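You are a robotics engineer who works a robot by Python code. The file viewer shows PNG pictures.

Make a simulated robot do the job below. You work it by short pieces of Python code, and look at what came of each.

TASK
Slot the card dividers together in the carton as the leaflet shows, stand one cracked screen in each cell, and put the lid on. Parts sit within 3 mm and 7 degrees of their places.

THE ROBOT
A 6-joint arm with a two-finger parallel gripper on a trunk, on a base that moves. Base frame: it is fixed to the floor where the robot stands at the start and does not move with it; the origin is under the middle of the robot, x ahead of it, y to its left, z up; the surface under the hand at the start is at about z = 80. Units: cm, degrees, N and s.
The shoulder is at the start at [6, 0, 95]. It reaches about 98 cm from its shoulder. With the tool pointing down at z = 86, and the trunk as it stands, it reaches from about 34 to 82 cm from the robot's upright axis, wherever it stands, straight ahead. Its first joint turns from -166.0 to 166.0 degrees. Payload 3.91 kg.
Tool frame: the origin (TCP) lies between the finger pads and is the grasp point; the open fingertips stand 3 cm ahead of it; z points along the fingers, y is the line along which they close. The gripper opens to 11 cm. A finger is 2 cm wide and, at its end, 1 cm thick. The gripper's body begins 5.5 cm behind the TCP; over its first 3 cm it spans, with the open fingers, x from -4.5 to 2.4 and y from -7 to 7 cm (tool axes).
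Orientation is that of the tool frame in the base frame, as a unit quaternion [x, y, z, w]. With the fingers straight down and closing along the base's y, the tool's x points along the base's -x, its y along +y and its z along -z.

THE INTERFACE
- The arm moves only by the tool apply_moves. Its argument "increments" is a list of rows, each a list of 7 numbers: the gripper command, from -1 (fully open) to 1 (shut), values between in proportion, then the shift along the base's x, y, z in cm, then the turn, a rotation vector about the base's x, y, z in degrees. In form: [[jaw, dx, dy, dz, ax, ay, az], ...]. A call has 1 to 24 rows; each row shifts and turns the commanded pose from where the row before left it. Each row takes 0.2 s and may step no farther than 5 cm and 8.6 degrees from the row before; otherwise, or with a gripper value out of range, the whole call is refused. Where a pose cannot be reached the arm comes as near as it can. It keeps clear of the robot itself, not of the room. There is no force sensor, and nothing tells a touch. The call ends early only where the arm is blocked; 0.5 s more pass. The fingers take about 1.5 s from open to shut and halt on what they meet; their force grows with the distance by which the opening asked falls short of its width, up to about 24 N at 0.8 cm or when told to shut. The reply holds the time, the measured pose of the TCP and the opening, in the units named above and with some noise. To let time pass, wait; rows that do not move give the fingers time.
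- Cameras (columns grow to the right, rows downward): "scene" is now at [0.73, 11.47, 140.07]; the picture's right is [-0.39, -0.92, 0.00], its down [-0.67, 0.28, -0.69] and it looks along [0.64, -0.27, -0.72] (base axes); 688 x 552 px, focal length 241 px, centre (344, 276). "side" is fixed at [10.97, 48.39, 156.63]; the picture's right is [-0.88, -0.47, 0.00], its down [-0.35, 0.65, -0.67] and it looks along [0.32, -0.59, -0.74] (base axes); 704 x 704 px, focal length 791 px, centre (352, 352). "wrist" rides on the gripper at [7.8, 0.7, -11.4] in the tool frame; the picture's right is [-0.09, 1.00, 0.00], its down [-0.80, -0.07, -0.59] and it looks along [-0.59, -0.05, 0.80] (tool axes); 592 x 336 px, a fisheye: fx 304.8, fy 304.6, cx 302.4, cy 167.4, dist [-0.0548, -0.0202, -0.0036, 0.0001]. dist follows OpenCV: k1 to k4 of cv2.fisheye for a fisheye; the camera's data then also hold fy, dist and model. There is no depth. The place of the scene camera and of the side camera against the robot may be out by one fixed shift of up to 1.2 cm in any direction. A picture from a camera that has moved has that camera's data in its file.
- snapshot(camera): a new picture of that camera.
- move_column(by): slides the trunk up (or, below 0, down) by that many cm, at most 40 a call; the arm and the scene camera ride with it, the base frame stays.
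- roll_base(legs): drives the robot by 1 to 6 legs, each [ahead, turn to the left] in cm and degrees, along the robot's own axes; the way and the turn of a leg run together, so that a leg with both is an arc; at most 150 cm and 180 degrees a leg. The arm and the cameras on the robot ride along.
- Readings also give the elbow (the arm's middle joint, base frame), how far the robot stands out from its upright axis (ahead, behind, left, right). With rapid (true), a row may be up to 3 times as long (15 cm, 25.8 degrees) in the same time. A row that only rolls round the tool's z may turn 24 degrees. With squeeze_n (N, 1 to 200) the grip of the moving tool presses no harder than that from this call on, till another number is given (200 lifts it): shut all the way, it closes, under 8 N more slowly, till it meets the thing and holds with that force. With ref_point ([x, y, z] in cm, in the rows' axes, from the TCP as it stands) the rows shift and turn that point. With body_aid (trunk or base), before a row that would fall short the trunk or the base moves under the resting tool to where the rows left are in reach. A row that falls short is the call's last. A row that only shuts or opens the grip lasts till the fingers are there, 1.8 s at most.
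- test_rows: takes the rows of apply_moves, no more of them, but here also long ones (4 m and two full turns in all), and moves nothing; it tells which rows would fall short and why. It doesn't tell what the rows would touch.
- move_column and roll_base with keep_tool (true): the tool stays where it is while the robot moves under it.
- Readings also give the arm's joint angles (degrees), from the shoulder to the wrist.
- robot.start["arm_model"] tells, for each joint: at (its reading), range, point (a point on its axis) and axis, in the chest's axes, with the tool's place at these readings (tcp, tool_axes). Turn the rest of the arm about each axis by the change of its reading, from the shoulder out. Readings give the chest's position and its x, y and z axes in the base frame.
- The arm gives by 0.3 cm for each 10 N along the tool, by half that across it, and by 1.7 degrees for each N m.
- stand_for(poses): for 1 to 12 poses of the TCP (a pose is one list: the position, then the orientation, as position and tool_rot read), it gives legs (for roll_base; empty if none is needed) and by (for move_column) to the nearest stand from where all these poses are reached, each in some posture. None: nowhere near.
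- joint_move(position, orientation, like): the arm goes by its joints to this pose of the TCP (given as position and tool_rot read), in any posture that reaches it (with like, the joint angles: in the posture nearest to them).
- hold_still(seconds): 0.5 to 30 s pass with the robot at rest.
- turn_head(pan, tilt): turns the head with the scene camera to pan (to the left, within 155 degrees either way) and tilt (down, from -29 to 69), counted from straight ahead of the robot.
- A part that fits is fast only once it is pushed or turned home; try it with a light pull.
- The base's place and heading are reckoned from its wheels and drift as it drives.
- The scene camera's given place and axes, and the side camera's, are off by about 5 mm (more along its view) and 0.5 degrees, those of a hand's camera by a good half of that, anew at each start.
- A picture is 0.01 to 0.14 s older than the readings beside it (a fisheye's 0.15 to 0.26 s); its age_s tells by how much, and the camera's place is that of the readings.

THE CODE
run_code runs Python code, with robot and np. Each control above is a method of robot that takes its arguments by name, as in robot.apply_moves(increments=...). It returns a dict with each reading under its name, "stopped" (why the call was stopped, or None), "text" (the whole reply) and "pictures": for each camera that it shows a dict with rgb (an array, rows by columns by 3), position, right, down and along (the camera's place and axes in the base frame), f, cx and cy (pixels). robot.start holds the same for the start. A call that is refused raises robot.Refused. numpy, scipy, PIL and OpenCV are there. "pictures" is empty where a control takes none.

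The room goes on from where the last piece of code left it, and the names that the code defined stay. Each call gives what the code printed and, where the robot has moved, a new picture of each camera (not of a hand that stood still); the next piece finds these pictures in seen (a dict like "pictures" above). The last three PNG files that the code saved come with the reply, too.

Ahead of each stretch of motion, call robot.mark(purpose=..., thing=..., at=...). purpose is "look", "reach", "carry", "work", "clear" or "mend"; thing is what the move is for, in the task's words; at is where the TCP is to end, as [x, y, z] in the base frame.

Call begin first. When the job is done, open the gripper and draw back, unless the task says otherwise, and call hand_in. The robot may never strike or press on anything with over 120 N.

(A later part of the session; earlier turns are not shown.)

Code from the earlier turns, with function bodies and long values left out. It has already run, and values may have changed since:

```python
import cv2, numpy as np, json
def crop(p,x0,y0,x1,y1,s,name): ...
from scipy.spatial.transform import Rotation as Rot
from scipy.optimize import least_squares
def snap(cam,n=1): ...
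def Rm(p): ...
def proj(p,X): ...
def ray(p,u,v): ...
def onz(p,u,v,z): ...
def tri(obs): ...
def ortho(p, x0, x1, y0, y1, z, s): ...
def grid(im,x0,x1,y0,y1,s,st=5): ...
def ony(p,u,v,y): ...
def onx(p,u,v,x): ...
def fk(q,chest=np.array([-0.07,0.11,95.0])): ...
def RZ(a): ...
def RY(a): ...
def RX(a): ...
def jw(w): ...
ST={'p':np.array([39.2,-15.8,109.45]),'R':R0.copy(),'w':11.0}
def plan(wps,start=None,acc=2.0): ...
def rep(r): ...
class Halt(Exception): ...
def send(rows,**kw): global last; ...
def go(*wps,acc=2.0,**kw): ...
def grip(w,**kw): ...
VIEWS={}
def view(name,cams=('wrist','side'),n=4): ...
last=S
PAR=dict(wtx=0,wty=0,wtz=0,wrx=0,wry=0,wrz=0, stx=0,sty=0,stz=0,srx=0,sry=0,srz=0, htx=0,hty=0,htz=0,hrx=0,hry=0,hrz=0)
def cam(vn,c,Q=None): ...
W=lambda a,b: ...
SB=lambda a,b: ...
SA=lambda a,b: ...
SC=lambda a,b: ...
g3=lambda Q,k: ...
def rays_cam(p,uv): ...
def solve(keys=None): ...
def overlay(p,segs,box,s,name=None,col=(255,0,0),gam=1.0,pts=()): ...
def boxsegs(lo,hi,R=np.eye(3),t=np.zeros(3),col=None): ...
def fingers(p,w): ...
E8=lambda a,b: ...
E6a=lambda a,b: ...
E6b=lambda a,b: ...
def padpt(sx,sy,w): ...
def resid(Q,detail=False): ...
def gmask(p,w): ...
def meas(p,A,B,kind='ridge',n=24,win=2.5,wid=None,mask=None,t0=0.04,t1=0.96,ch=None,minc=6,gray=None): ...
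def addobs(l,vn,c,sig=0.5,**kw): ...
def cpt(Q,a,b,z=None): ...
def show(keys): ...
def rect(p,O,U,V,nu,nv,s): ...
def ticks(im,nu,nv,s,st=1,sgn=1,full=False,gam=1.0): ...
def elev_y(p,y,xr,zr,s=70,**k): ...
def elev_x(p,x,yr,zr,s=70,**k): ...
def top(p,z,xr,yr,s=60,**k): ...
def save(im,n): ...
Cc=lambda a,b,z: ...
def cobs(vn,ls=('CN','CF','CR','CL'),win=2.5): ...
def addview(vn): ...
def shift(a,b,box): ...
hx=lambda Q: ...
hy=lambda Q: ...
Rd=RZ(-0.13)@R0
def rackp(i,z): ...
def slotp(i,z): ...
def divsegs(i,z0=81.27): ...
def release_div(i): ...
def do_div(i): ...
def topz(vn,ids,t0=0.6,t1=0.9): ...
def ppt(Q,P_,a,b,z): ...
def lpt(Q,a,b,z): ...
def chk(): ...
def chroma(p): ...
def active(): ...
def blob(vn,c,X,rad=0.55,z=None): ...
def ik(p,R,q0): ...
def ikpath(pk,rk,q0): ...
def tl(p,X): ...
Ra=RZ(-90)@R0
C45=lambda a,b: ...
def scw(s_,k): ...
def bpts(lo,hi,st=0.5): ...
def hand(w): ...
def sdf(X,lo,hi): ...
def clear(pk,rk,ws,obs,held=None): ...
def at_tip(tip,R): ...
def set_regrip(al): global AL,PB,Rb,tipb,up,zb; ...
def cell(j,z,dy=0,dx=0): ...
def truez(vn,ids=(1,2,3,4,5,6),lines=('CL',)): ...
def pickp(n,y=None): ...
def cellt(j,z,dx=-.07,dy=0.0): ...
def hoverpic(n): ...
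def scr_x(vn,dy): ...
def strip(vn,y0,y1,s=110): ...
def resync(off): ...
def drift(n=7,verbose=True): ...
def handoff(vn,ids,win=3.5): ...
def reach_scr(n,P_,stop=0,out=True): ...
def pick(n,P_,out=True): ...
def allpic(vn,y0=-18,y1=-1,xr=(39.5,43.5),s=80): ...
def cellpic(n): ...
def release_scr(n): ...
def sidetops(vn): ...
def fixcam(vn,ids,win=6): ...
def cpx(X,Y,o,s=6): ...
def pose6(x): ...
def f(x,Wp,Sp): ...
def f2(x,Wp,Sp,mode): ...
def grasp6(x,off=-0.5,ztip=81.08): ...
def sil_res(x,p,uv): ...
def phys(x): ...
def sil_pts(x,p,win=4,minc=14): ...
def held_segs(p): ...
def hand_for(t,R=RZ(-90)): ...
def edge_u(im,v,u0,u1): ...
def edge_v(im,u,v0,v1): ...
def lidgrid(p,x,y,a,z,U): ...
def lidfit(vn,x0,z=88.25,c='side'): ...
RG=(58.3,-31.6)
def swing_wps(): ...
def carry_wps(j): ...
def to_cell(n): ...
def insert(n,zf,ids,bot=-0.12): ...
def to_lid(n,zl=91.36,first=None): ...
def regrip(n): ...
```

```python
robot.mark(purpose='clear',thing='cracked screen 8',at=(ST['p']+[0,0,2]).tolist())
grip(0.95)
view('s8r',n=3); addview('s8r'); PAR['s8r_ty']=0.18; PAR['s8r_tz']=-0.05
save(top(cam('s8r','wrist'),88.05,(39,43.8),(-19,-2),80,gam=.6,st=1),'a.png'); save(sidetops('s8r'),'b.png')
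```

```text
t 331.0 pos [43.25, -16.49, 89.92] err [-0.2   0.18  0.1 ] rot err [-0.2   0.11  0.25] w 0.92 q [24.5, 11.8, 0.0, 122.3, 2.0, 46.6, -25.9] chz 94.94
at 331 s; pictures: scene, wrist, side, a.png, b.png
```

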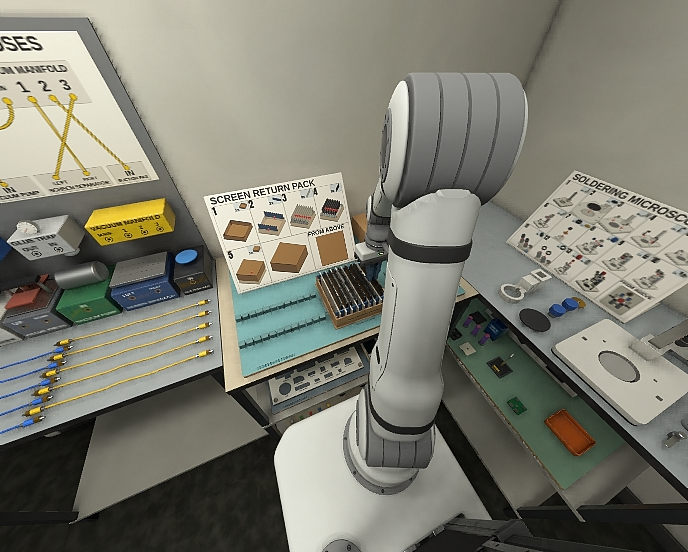

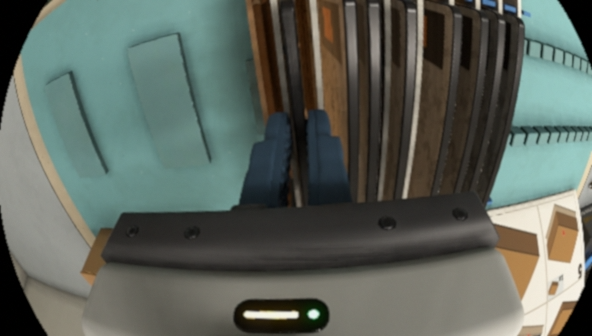

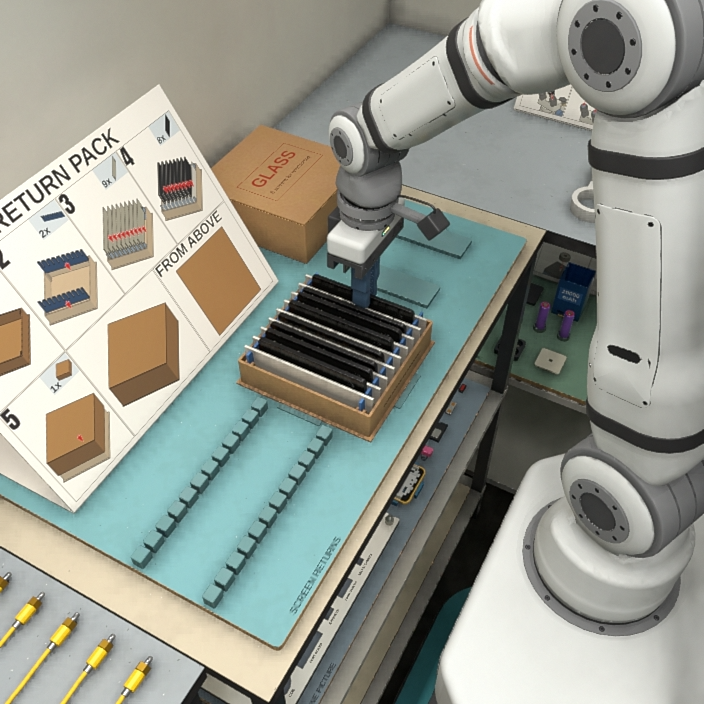

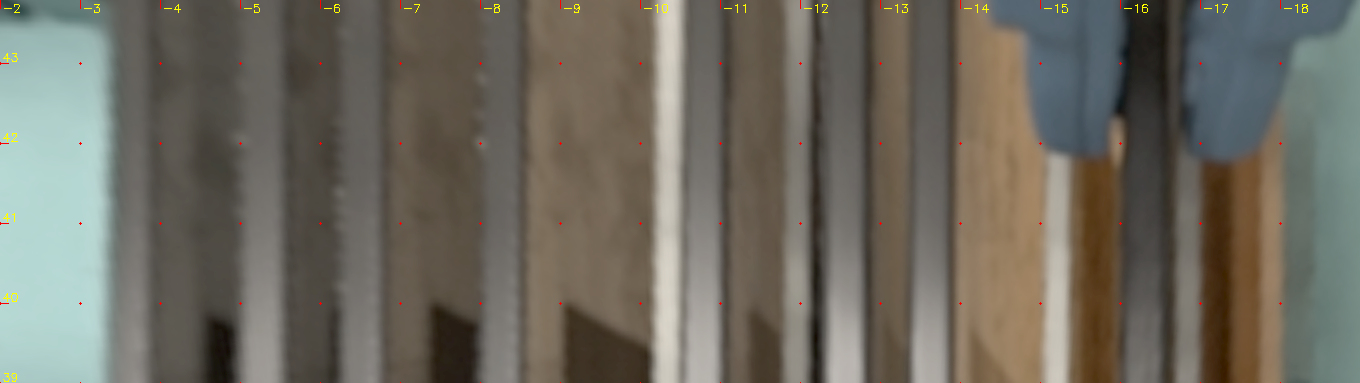

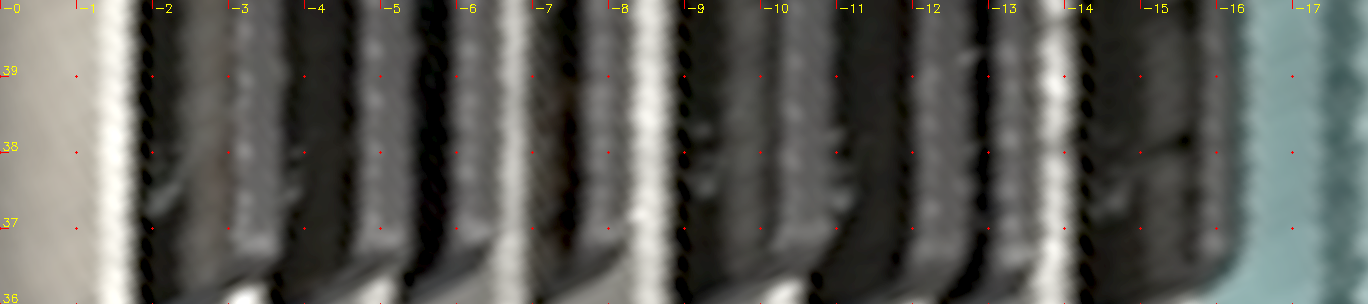

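```python
p0=ST['p'].copy(); Rc=ST['R']
go(dict(p=p0-Rc[:,2]*2.0,v=0.8))
Q7=np.array([43.7,-13.68-2.7-0.2,90.82])
robot.mark(purpose='mend',thing='cracked screen 7: stand it upright',at=(Q7+[0,-.7,0]).tolist())
go(dict(p=Q7+[0,.15,1.0],R=Rd,w=4.3,v=.4,om=1,r=.1),dict(p=Q7+[0,.05,.65],v=.2))
view('m7a',n=3); addview('m7a'); PAR['m7a_ty']=.2
save(top(cam('m7a','wrist'),88.05,(39,45),(-21,-8),90,gam=.6,st=1),'a.png'); save(sidetops('m7a'),'b.png')
```

```text
t 332.1 pos [43.47, -16.57, 91.88] err [0.02 0.16 0.06] rot err [-0.2   0.11  0.25] w 0.92 q [24.6, 10.1, 0.0, 120.8, 1.9, 49.8, -25.8] chz 94.94  
t 333.3 pos [43.69, -16.34, 91.65] err [-0.01  0.19  0.18] rot err [ 0.23 -0.    0.13] w 4.33 q [23.6, 10.1, 0.0, 121.3, 0.3, 48.5, -23.8] chz 94.94
at 333 s; pictures: scene, wrist, side, a.png, b.png
```

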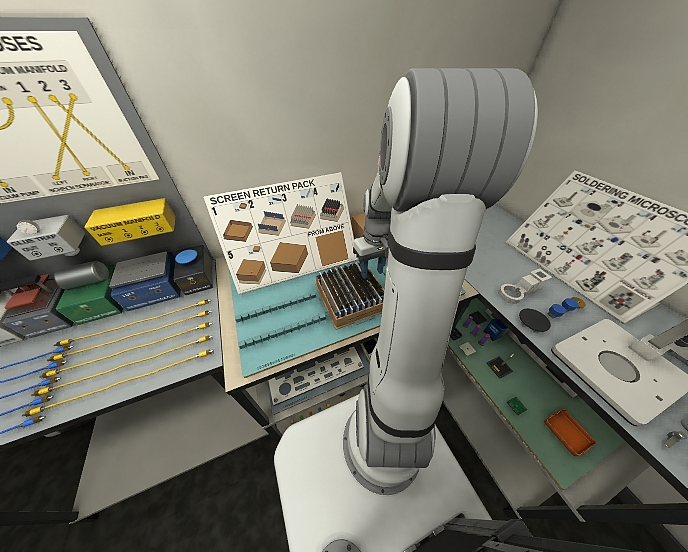

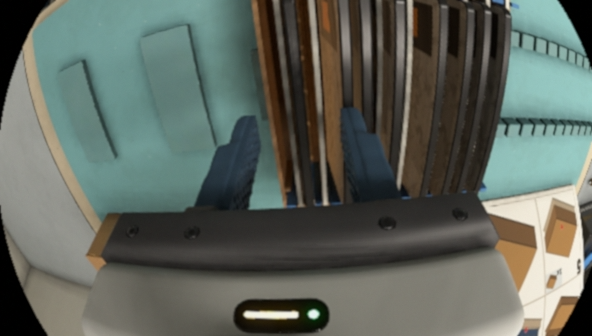

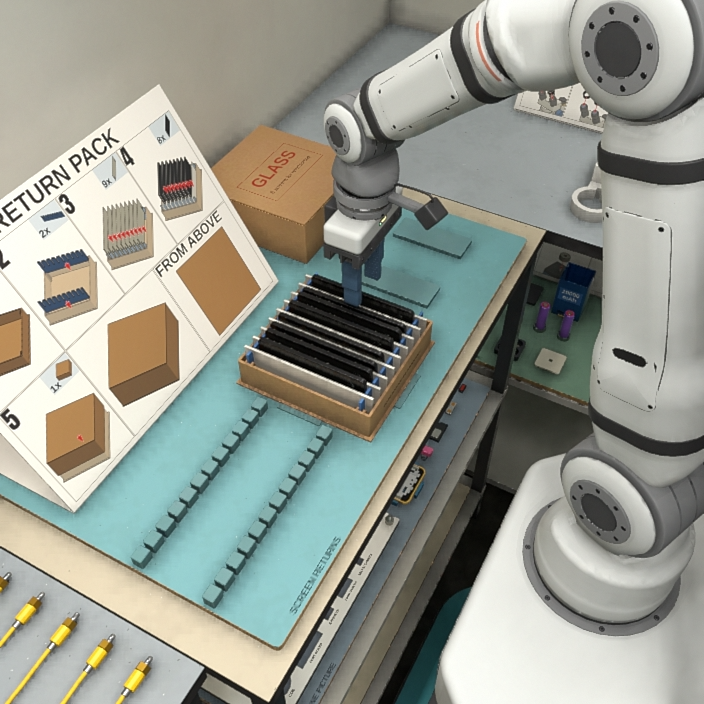

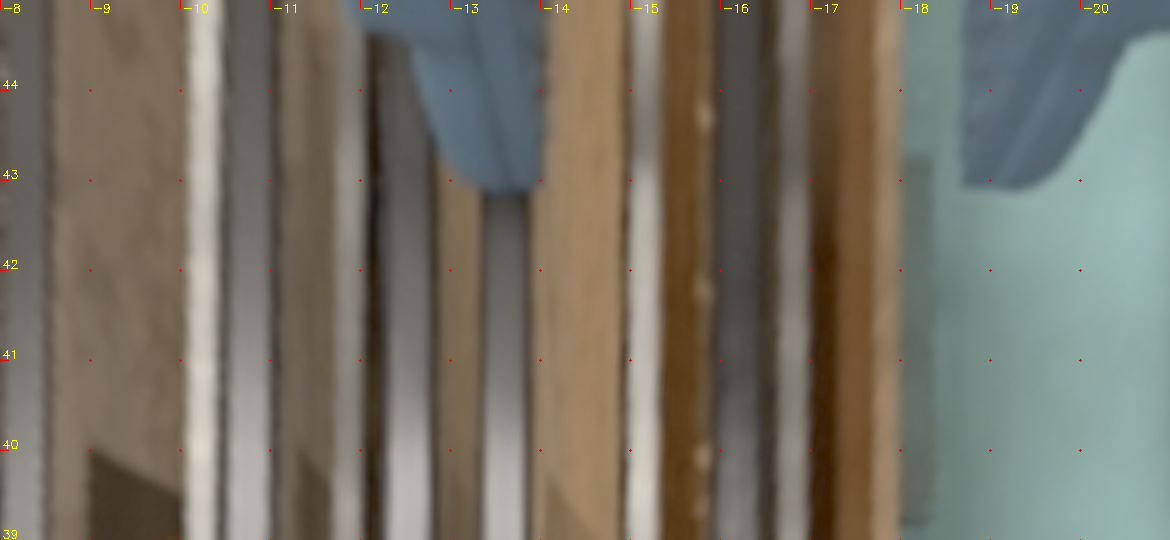

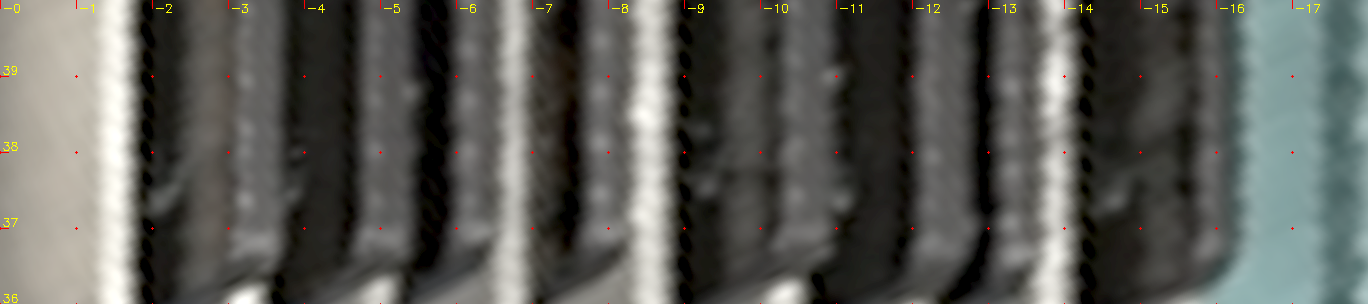

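```python
Q=np.array([43.7,Q7[1],90.78])
go(dict(p=Q,v=.3),dict(p=Q+[0,-.72,0],v=.2))
view('m7b',n=3); addview('m7b'); PAR['m7b_ty']=.3; PAR['m7b_tz']=.25
save(top(cam('m7b','wrist'),88.05,(39,45),(-21,-8),90,gam=.6,st=1),'a.png'); save(sidetops('m7b'),'b.png')
```

```text
t 334.9 pos [43.69, -17.13, 91.01] err [-0.01  0.17  0.23] rot err [ 0.34 -0.11  0.13] w 4.33 q [24.6, 11.1, 0.0, 121.0, 0.5, 48.0, -25.0] chz 94.95
at 335 s; pictures: scene, wrist, side, a.png, b.png
```

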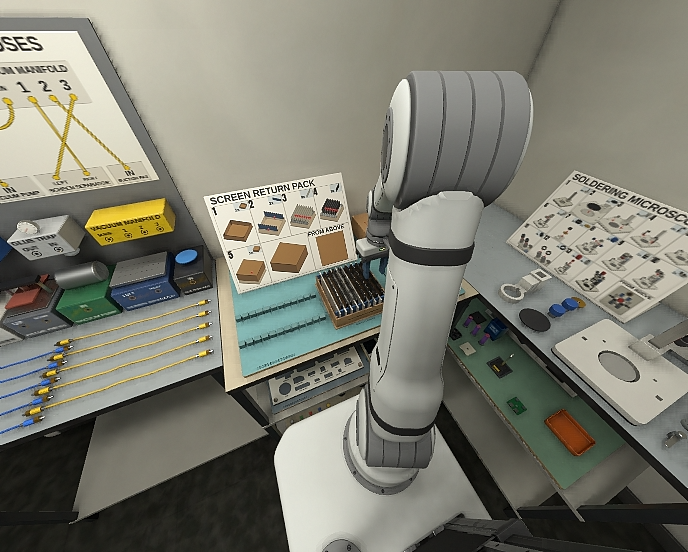

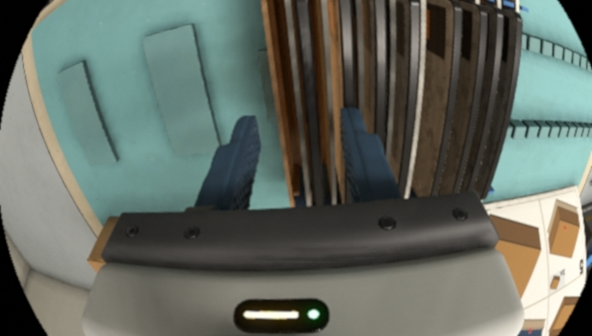

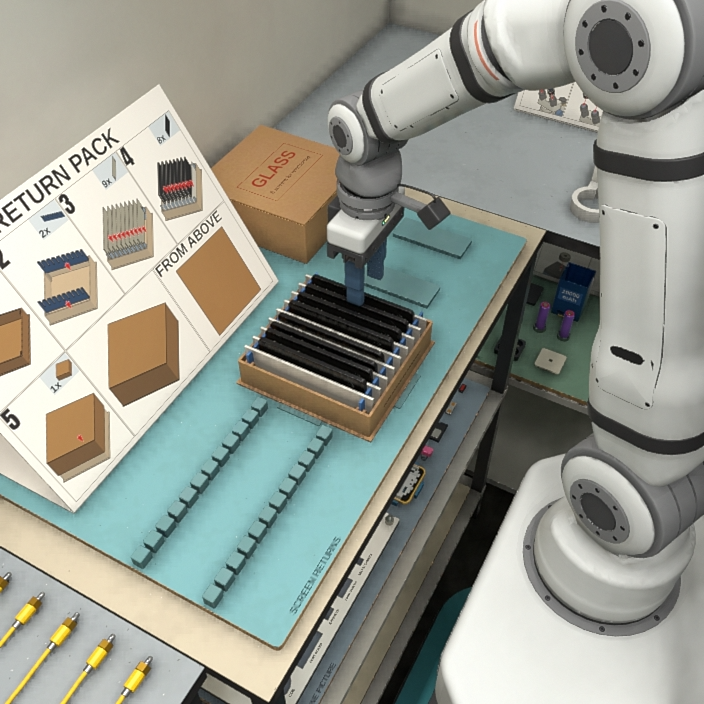

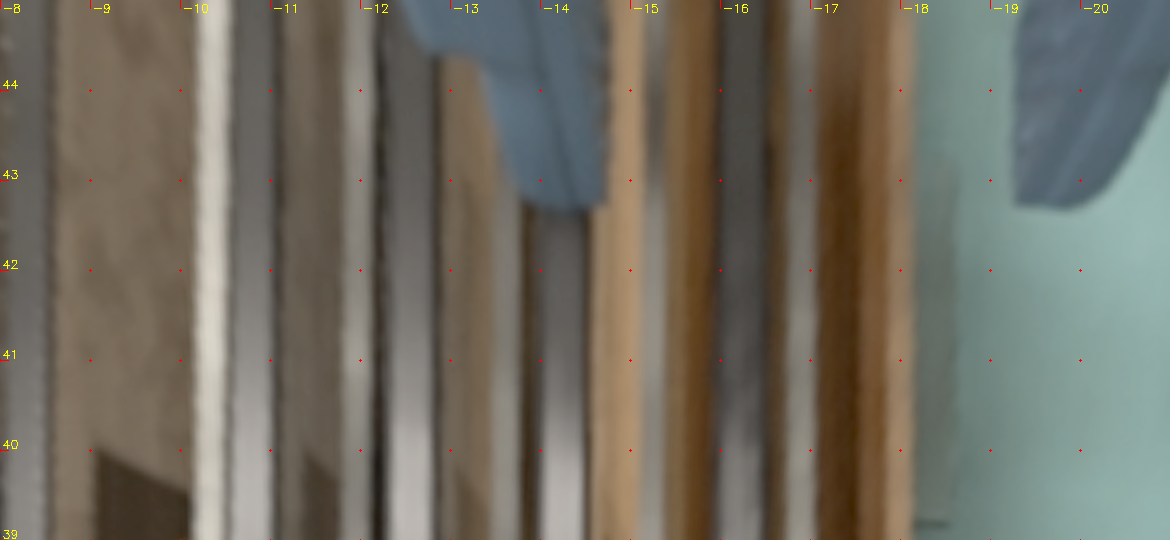

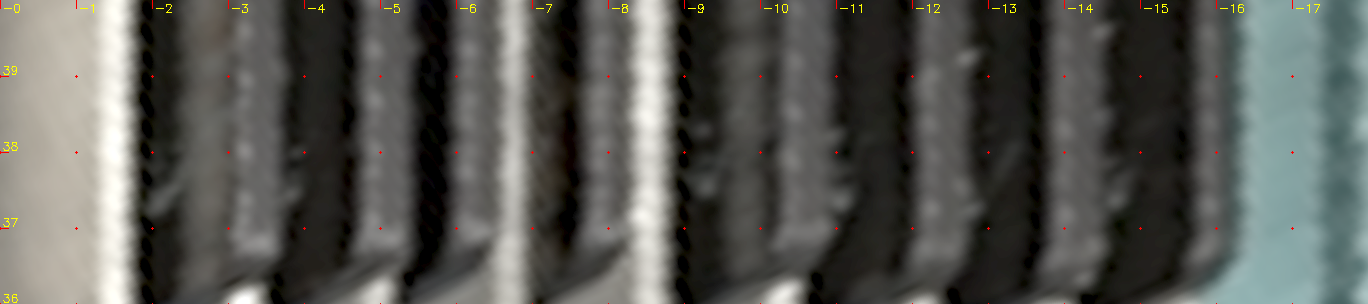

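```python
Q34=np.array([43.7,-7.38-0.24,90.78])
robot.mark(purpose='mend',thing='cracked screens 3 and 4: stand them upright',at=(Q34+[0,-.62,0]).tolist())
p0=ST['p'].copy()
go(dict(p=p0+[0,0,1.0],v=.4,r=.1),dict(p=p0+[0,.3,1.7],v=1,r=.5),dict(p=Q34+[0,.45,1.7],w=0.9,v=3,r=.1),dict(p=Q34+[0,.05,.7],v=.5))
view('m3a',n=3); addview('m3a'); fixcam('m3a',[1,3,4,5,6])
save(top(cam('m3a','wrist'),88.05,(39,45),(-17,-2),85,gam=.6,st=1),'a.png'); save(sidetops('m3a'),'b.png')
```

```text
t 337.2 pos [43.6, -7.46, 91.34] err [-0.1   0.11 -0.14] rot err [-0.   -0.    0.13] w 0.82 q [11.1, 6.9, 0.0, 125.8, 0.0, 47.3, -11.1] chz 94.94  
m3a off [0.13 0.04] 4
at 337 s; pictures: scene, wrist, side, a.png, b.png
```

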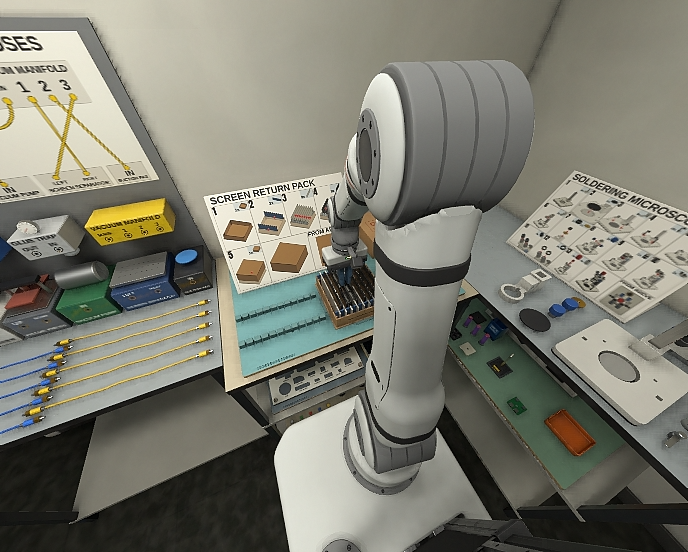

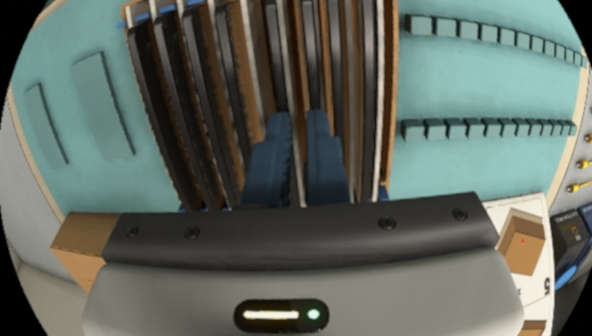

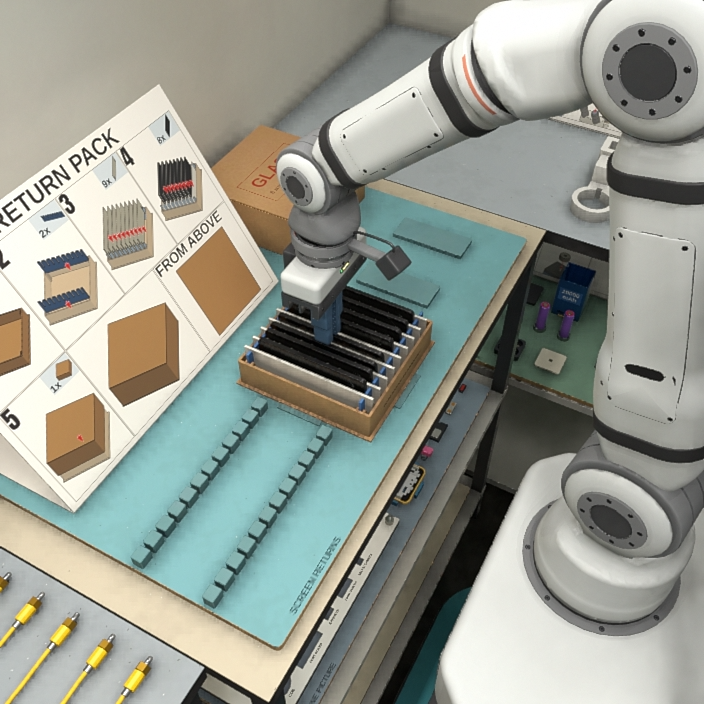

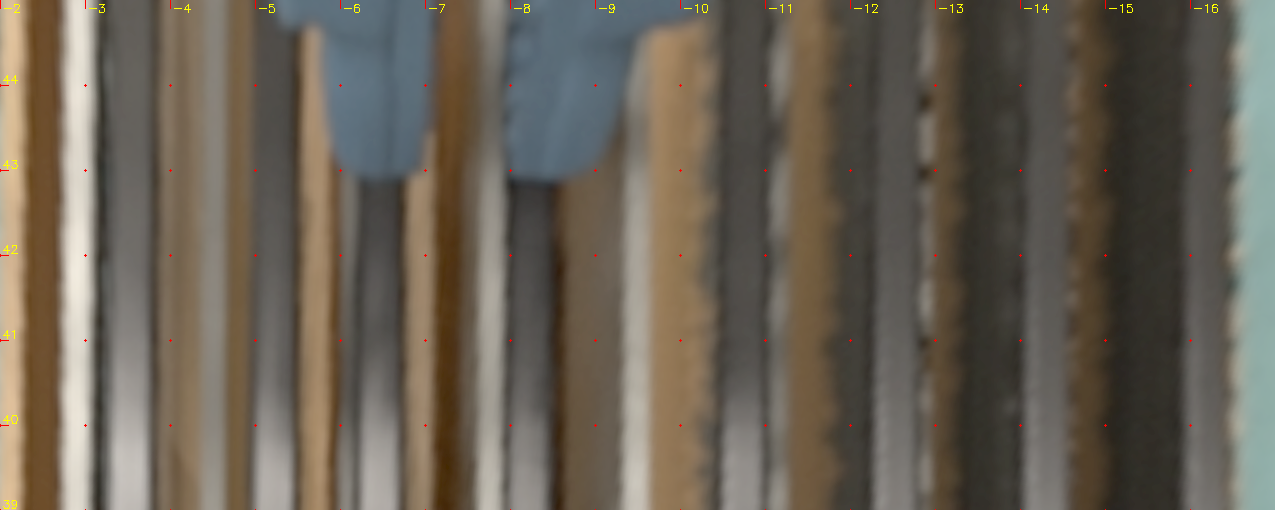

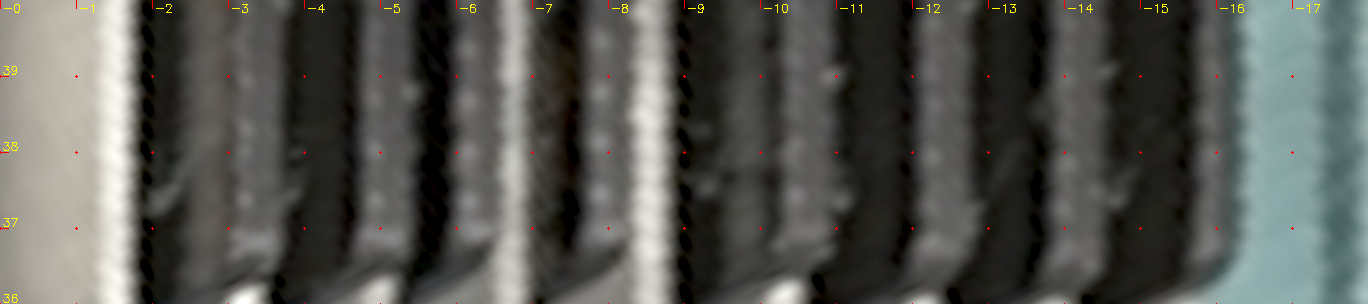

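```python
Q=np.array([43.7,ST['p'][1],90.8])
go(dict(p=Q,v=.3),dict(p=Q+[0,-.66,0],v=.2))
view('m3b',n=3); addview('m3b'); fixcam('m3b',[1,3,4,5,6,8,9])
save(top(cam('m3b','wrist'),88.05,(39,45),(-17,-2),85,gam=.6,st=1),'a.png'); save(sidetops('m3b'),'b.png')
```

```text
t 338.8 pos [43.72, -8.02, 91.11] err [0.02 0.21 0.31] rot err [-0.11 -0.11  0.13] w 0.83 q [12.1, 7.5, 0.0, 125.8, 0.0, 46.5, -12.1] chz 94.95  
m3b off [0.19 0.3 ] 5
at 339 s; pictures: scene, wrist, side, a.png, b.png
```

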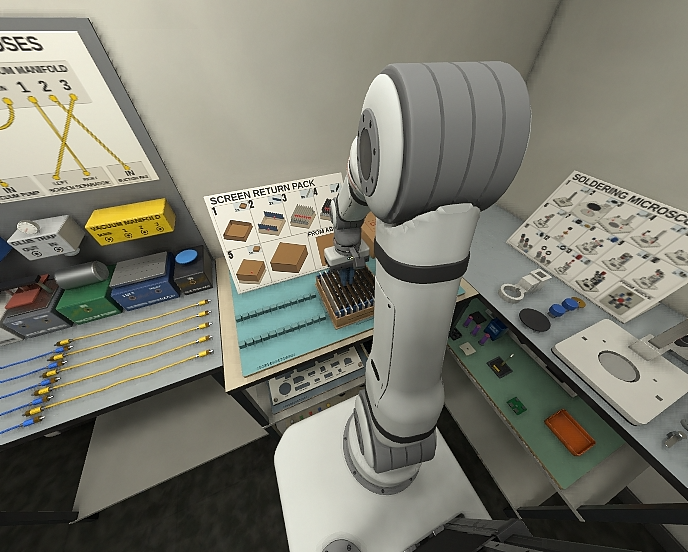

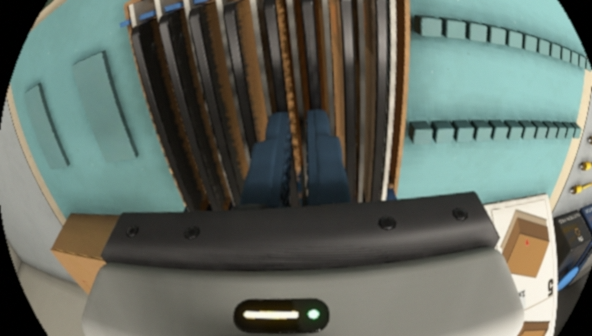

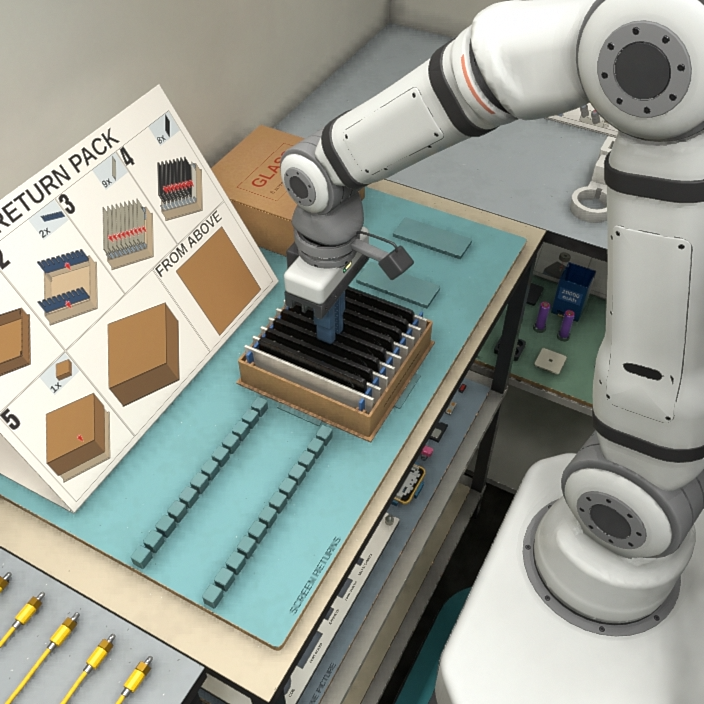

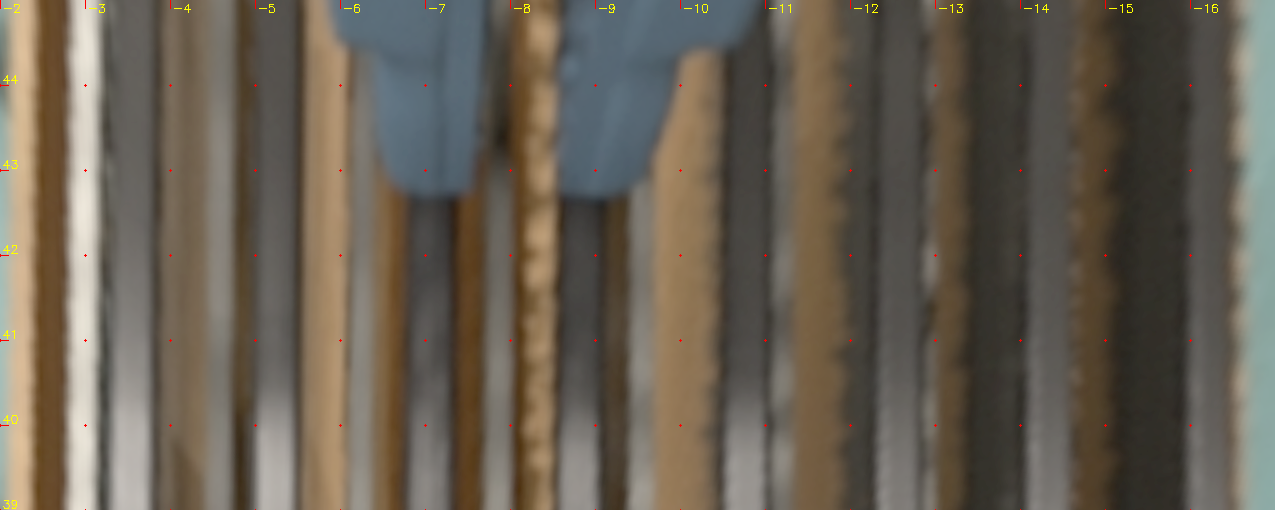

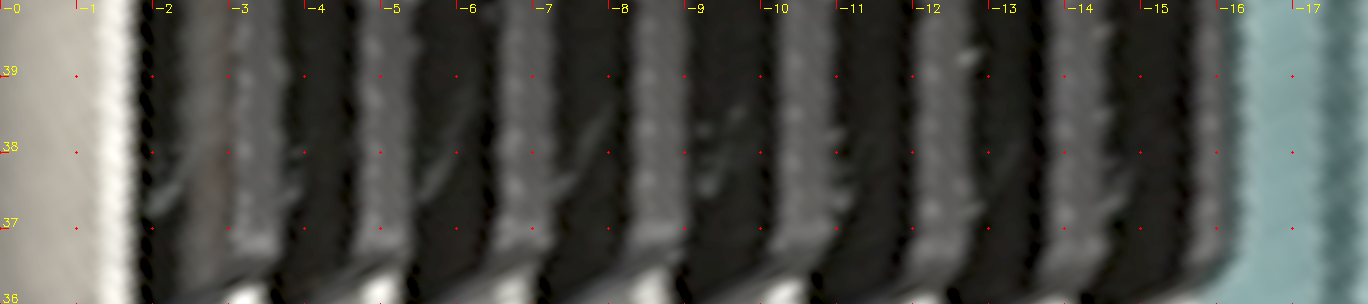

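```python
overlay(cam('m3b','side'),[],(380,170,620,350),5,'a.png',gam=.9)
overlay(cam('s8a','wrist'),[],(0,0,300,260),4,'b.png',gam=.9)
overlay(cam('s6z','wrist'),[],(0,0,400,280),3,'c.png',gam=.9)
```

```text
at 339 s; pictures: a.png, b.png, c.png
```

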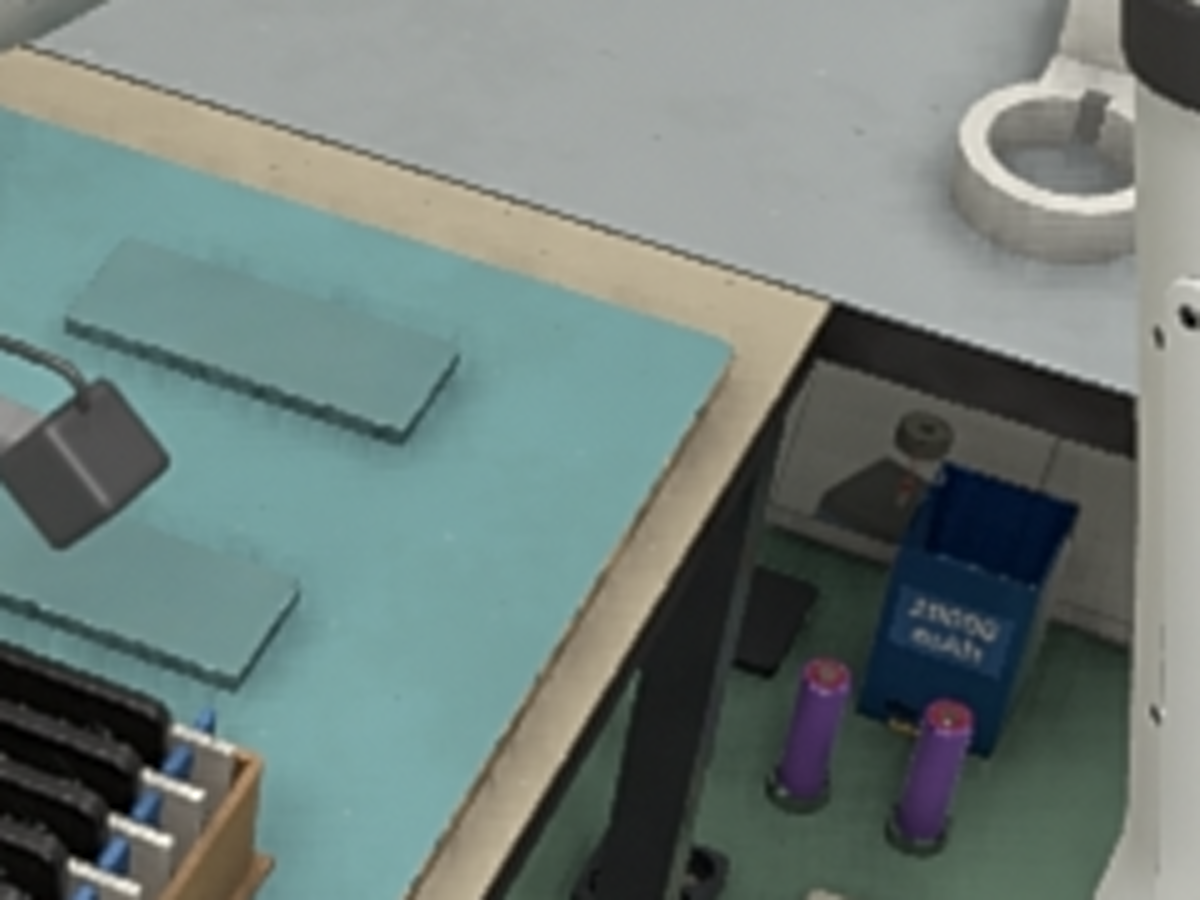

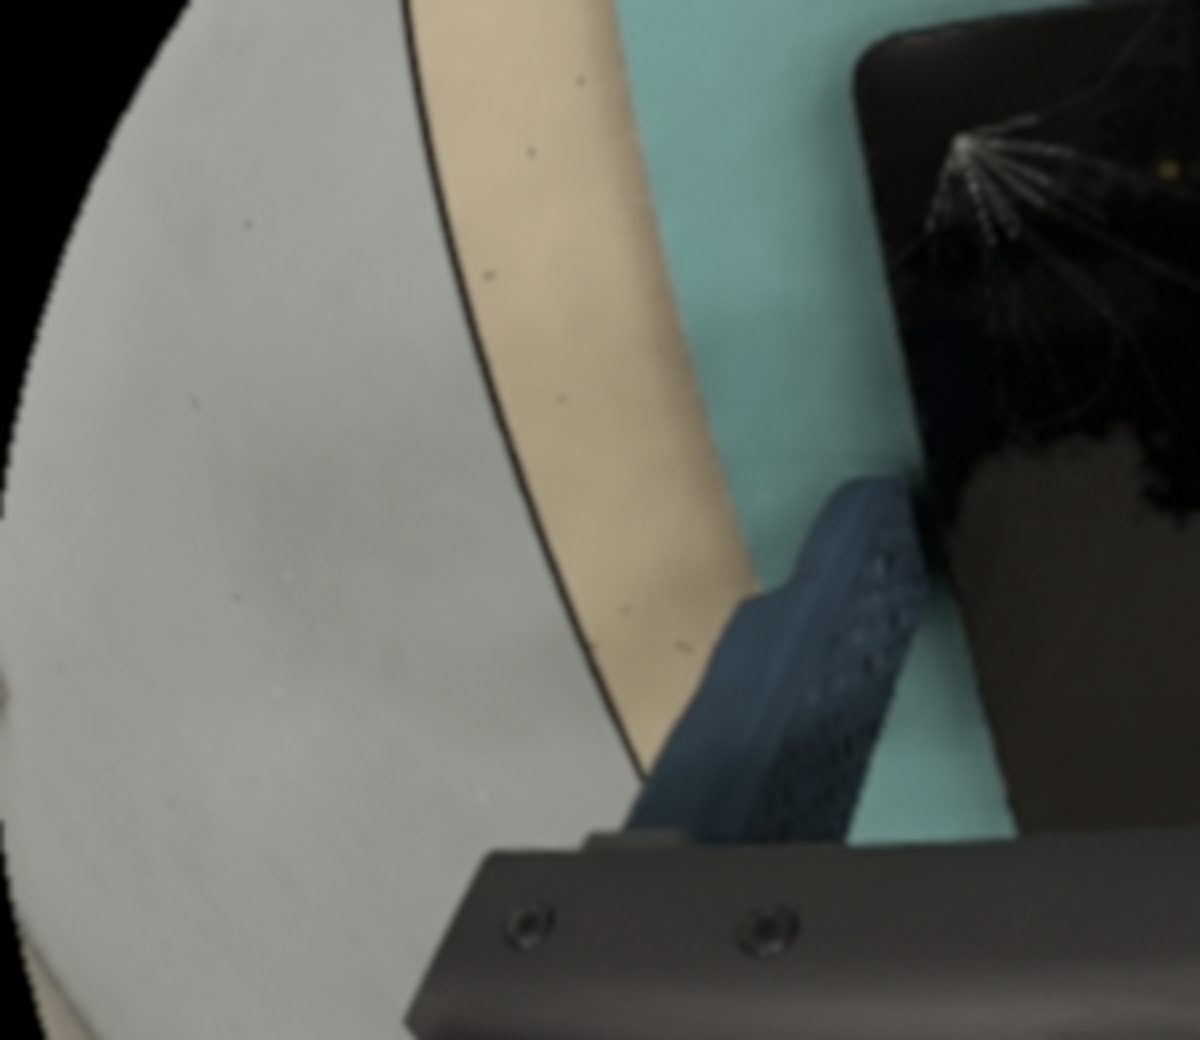

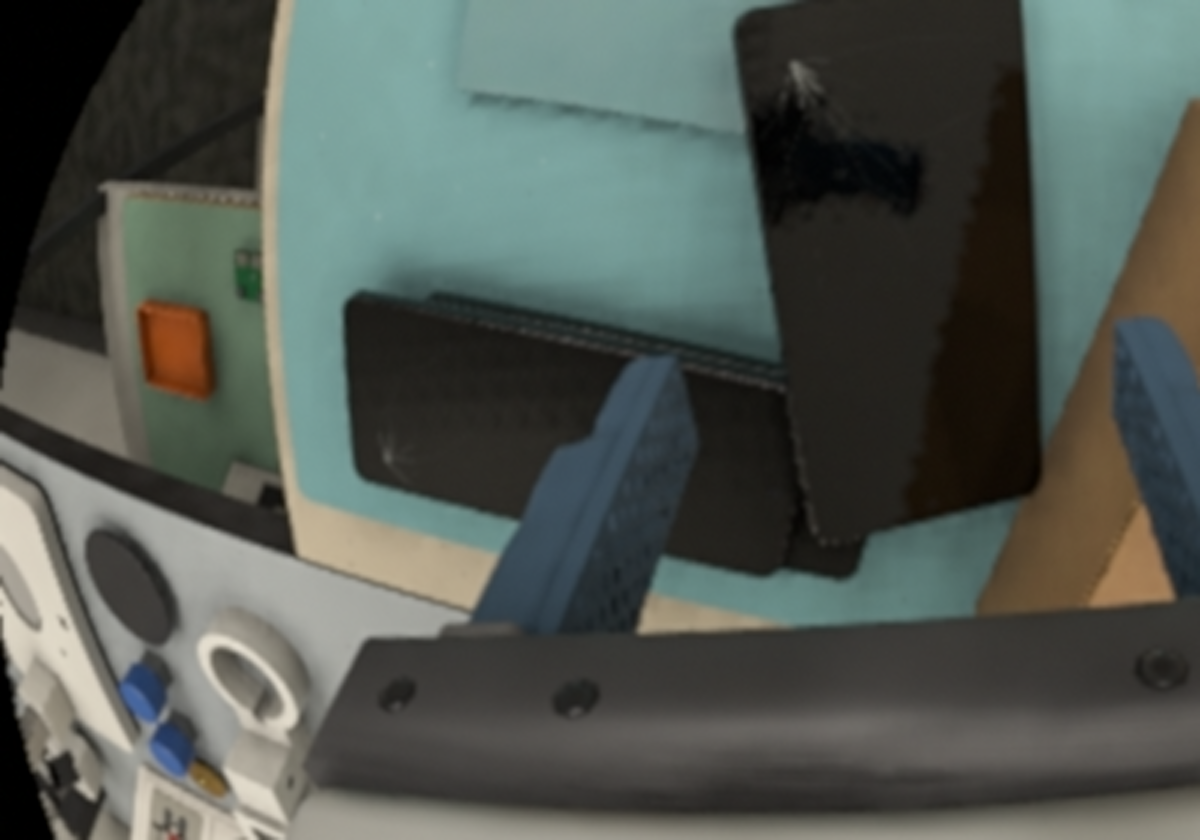

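```python
def line_fit(A0_,B0_,views,kind,free,**kw):
    # horizontal line along x (free='y') or along y (free='x'): fit offset and height
    O_=[]; k='xyz'.index(free)
    for vn,c,t0,t1 in views:
        p=cam(vn,c); mk=gmask(p,VIEWS[vn]['rd']['width']) if c=='wrist' else None
        uv,_=meas(p,A0_,B0_,kind=kind,mask=mk,t0=t0,t1=t1,**kw)
        if len(uv)>2: O_.append((vn,c,p,rays_cam(p,uv)@Rm(p)))
    def f(x):
        A=np.array(A0_,float);B=np.array(B0_,float);A[k]+=x[0]-x[2];B[k]+=x[0]+x[2];A[2]+=x[1];B[2]+=x[1]
        return np.concatenate([r@(n/np.linalg.norm(n))*np.linalg.norm((A+B)/2-p['position'])*10 for vn,c,p,r in O_ for n in [np.cross(A-p['position'],B-p['position'])]])
    r=least_squares(f,[0,0,0],loss='soft_l1'); 
    return round(A0_[k]+r.x[0],2),round(A0_[2]+r.x[1],2),round(r.x[2],2),[(o[0],len(o[3])) for o in O_],round(float(np.std(r.fun)),2)
for vn in ['s8a','s7a','s6a','s6b','s7b','s6z','s5a']:
    if PAR[vn+'_ty']==0: PAR[vn+'_ty']=0.13
V_=[('m3b','side',0,1),('s8a','wrist',0,1),('s7a','wrist',0,1),('s7b','wrist',0,1),('s8j','wrist',0,1),('m3b','wrist',0,1),('s6z','wrist',0,1)]
print('mat right',line_fit([33,-44.5,81],[52,-44.5,81],V_,'0','y',ch=[1,-1,0],win=5,minc=3))
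print('seam',line_fit([33,-47.9,80.5],[52,-47.9,80.5],V_,'ridge','y',ch=[0,-1,0],win=10,minc=5))
ps=cam('m3b','side'); pc=cam('s6z','wrist')
print('table corner',tri([(ps,*cpx(830,303,(380,170),5)),(pc,*cpx(297,555,(0,0),3))]))
save(top(cam('s8a','wrist'),80.0,(36,52),(-56,-41),60,gam=.9,st=1),'a.png'); save(top(ps,80.0,(36,52),(-56,-41),60,gam=.9,st=1),'b.png')
```

```text
mat right (np.float64(-44.92), np.float64(80.78), np.float64(-0.08), [('m3b', 24), ('s8a', 9), ('s7b', 11), ('s8j', 24), ('m3b', 14), ('s6z', 8)], 0.52)
seam (np.float64(-49.02), np.float64(80.09), np.float64(-0.05), [('m3b', 24), ('s8j', 20), ('m3b', 9), ('s6z', 4)], 0.37)
table corner (array([ 29.09, -48.88,  80.01]), [array([-0.3,  0.6]), array([-0.2,  0.7])])
at 339 s; pictures: a.png, b.png
```

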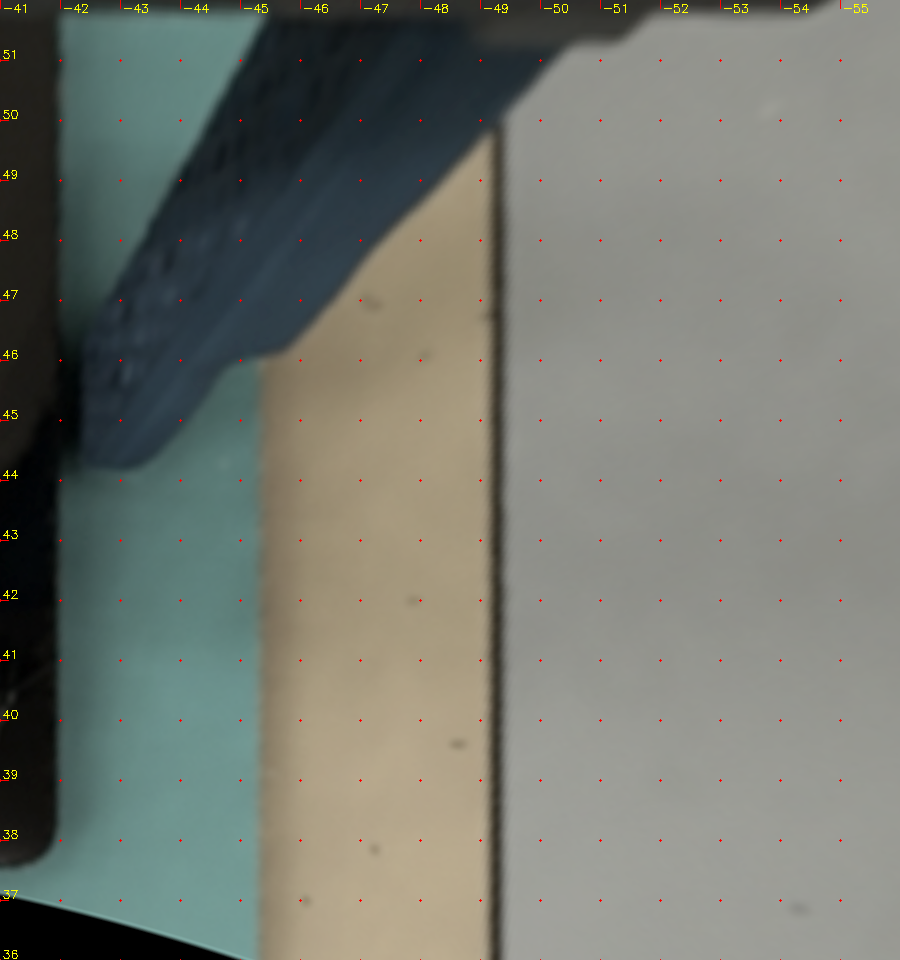

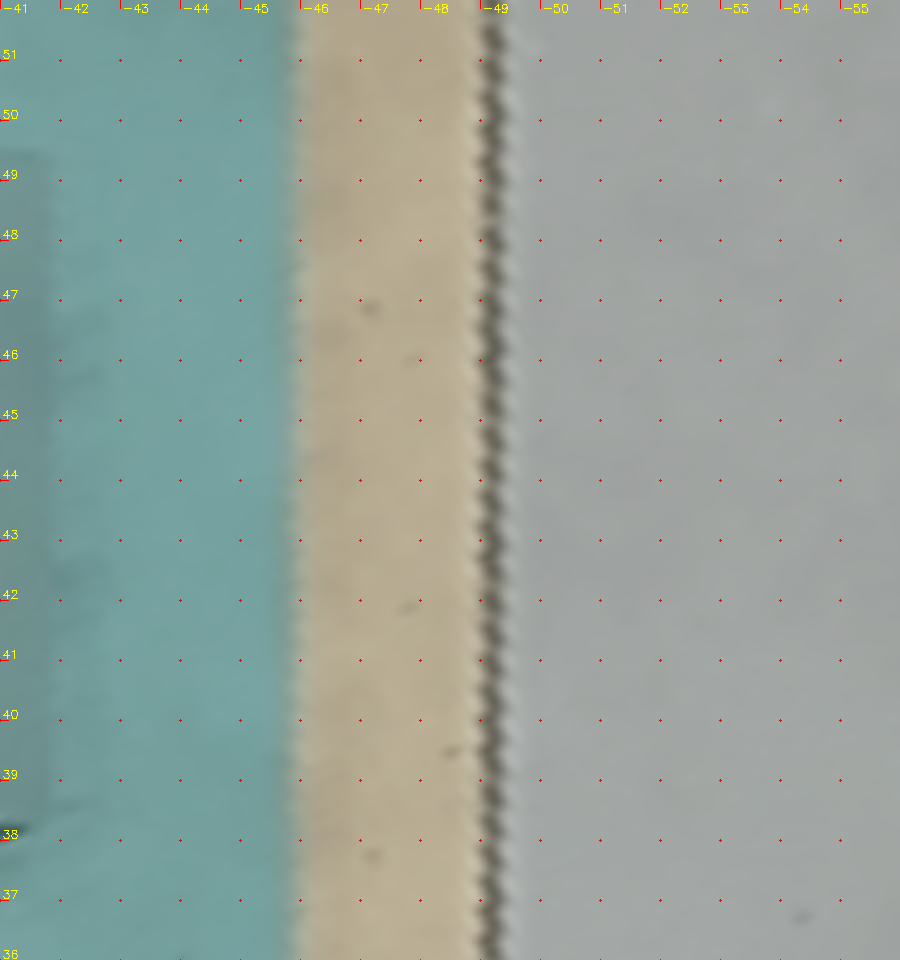

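```python
am=robot.start['arm_model']; print(am)
def Rphi(phi): return RY(-(90-phi))@Ra
def tcp_from_lower(tip,R,w): return np.array(tip,float)+R[:,1]*w/2-3*R[:,2]
def pq(p,R): return list(map(float,p))+Rot.from_matrix(R).as_quat().tolist()
print(Rphi(30))
poses=[pq(tcp_from_lower([57.1,-46.4,80.9],Rphi(30),9.5),Rphi(30)),pq(tcp_from_lower([57.5,-46.4,84.3],Rphi(18),7.4),Rphi(18)),
       pq(tcp_from_lower([34.55,-12.8,90.5],Rphi(8),7.3),Rphi(8)),pq(tcp_from_lower([34.55,-12.8,82.5],Rphi(8),7.3),Rphi(8))]
print(np.round(poses,2)); print(robot.stand_for(poses=poses)['text']); print(robot.stand_for(poses=poses[2:])['text'])
print(robot.start['text'])
```

```text
{'at': [25.46, -5.47, 0.0, 109.35, 0.0, 76.13, -25.46], 'range': [[-164.0, 164.0], [-84.0, 118.0], [0.0, 0.0], [2.0, 147.0], [-164.0, 164.0], [-115.0, 115.0], [-172.0, 172.0]], 'point': [[6.0, 0.0, -15.98], [6.0, 0.0, 0.02], [4.96, 0.49, 11.96], [5.95, 0.02, 40.19], [17.15, -5.31, 41.02], [39.2, -15.81, 34.99], [39.2, -15.81, 27.99]], 'axis': [[0.0, 0.0, -1.0], [0.4299, 0.9029, 0.0], [0.0, 0.0, 0.0], [0.4299, 0.9029, 0.0], [0.8766, -0.4173, -0.2398], [0.4298, 0.9029, -0.0001], [-0.0001, 0.0, -1.0]], 'slides': [False, False, False, False, False, False, False], 'tcp': [39.2, -15.81, 14.49], 'tool_axes': [[-1.0, 0.0, 0.0001], [0.0, 1.0, 0.0], [-0.0001, 0.0, -1.0]]}
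[[-0.    0.5   0.87]
 [ 1.    0.    0.  ]
 [-0.    0.87 -0.5 ]]
[[ 56.88 -46.4   86.51   0.61   0.61   0.35   0.35]
 [ 55.79 -46.4   88.75   0.57   0.57   0.42   0.42]
 [ 32.09 -12.8   94.53   0.53   0.53   0.46   0.46]
 [ 32.09 -12.8   86.53   0.53   0.53   0.46   0.46]]
legs: [[0.0, 45.0], [-31.82, 0.0], [0.0, -45.0]]
by: 0.0
legs: [[0.0, -63.4], [-16.77, 0.0], [0.0, 63.4]]
by: 0.0
time: 0.0
position: [39.22, -15.79, 109.41]
tool_rot: [0.0, 1.0, 0.0, -0.001]
width: 11.0
joint angles: [25.5, -5.5, 0.0, 109.3, 0.0, 76.1, -25.5]
elbow: [5.93, -0.03, 135.09]
trunk travel left (down, up): [-37.5, 23.5]
robot x, y, heading: [-0.03, -0.08, -0.2]
stands out: [44.4, 26.0, 26.3, 26.3]
chest position: [-0.07, 0.11, 95.0]
chest axes: [[1.0, 0.0, 0.0], [0.0, 1.0, 0.0], [0.0, 0.0, 1.0]]
head pan, tilt: [-22.9, 46.4]
at 339 s; pictures: scene, wrist, side
```

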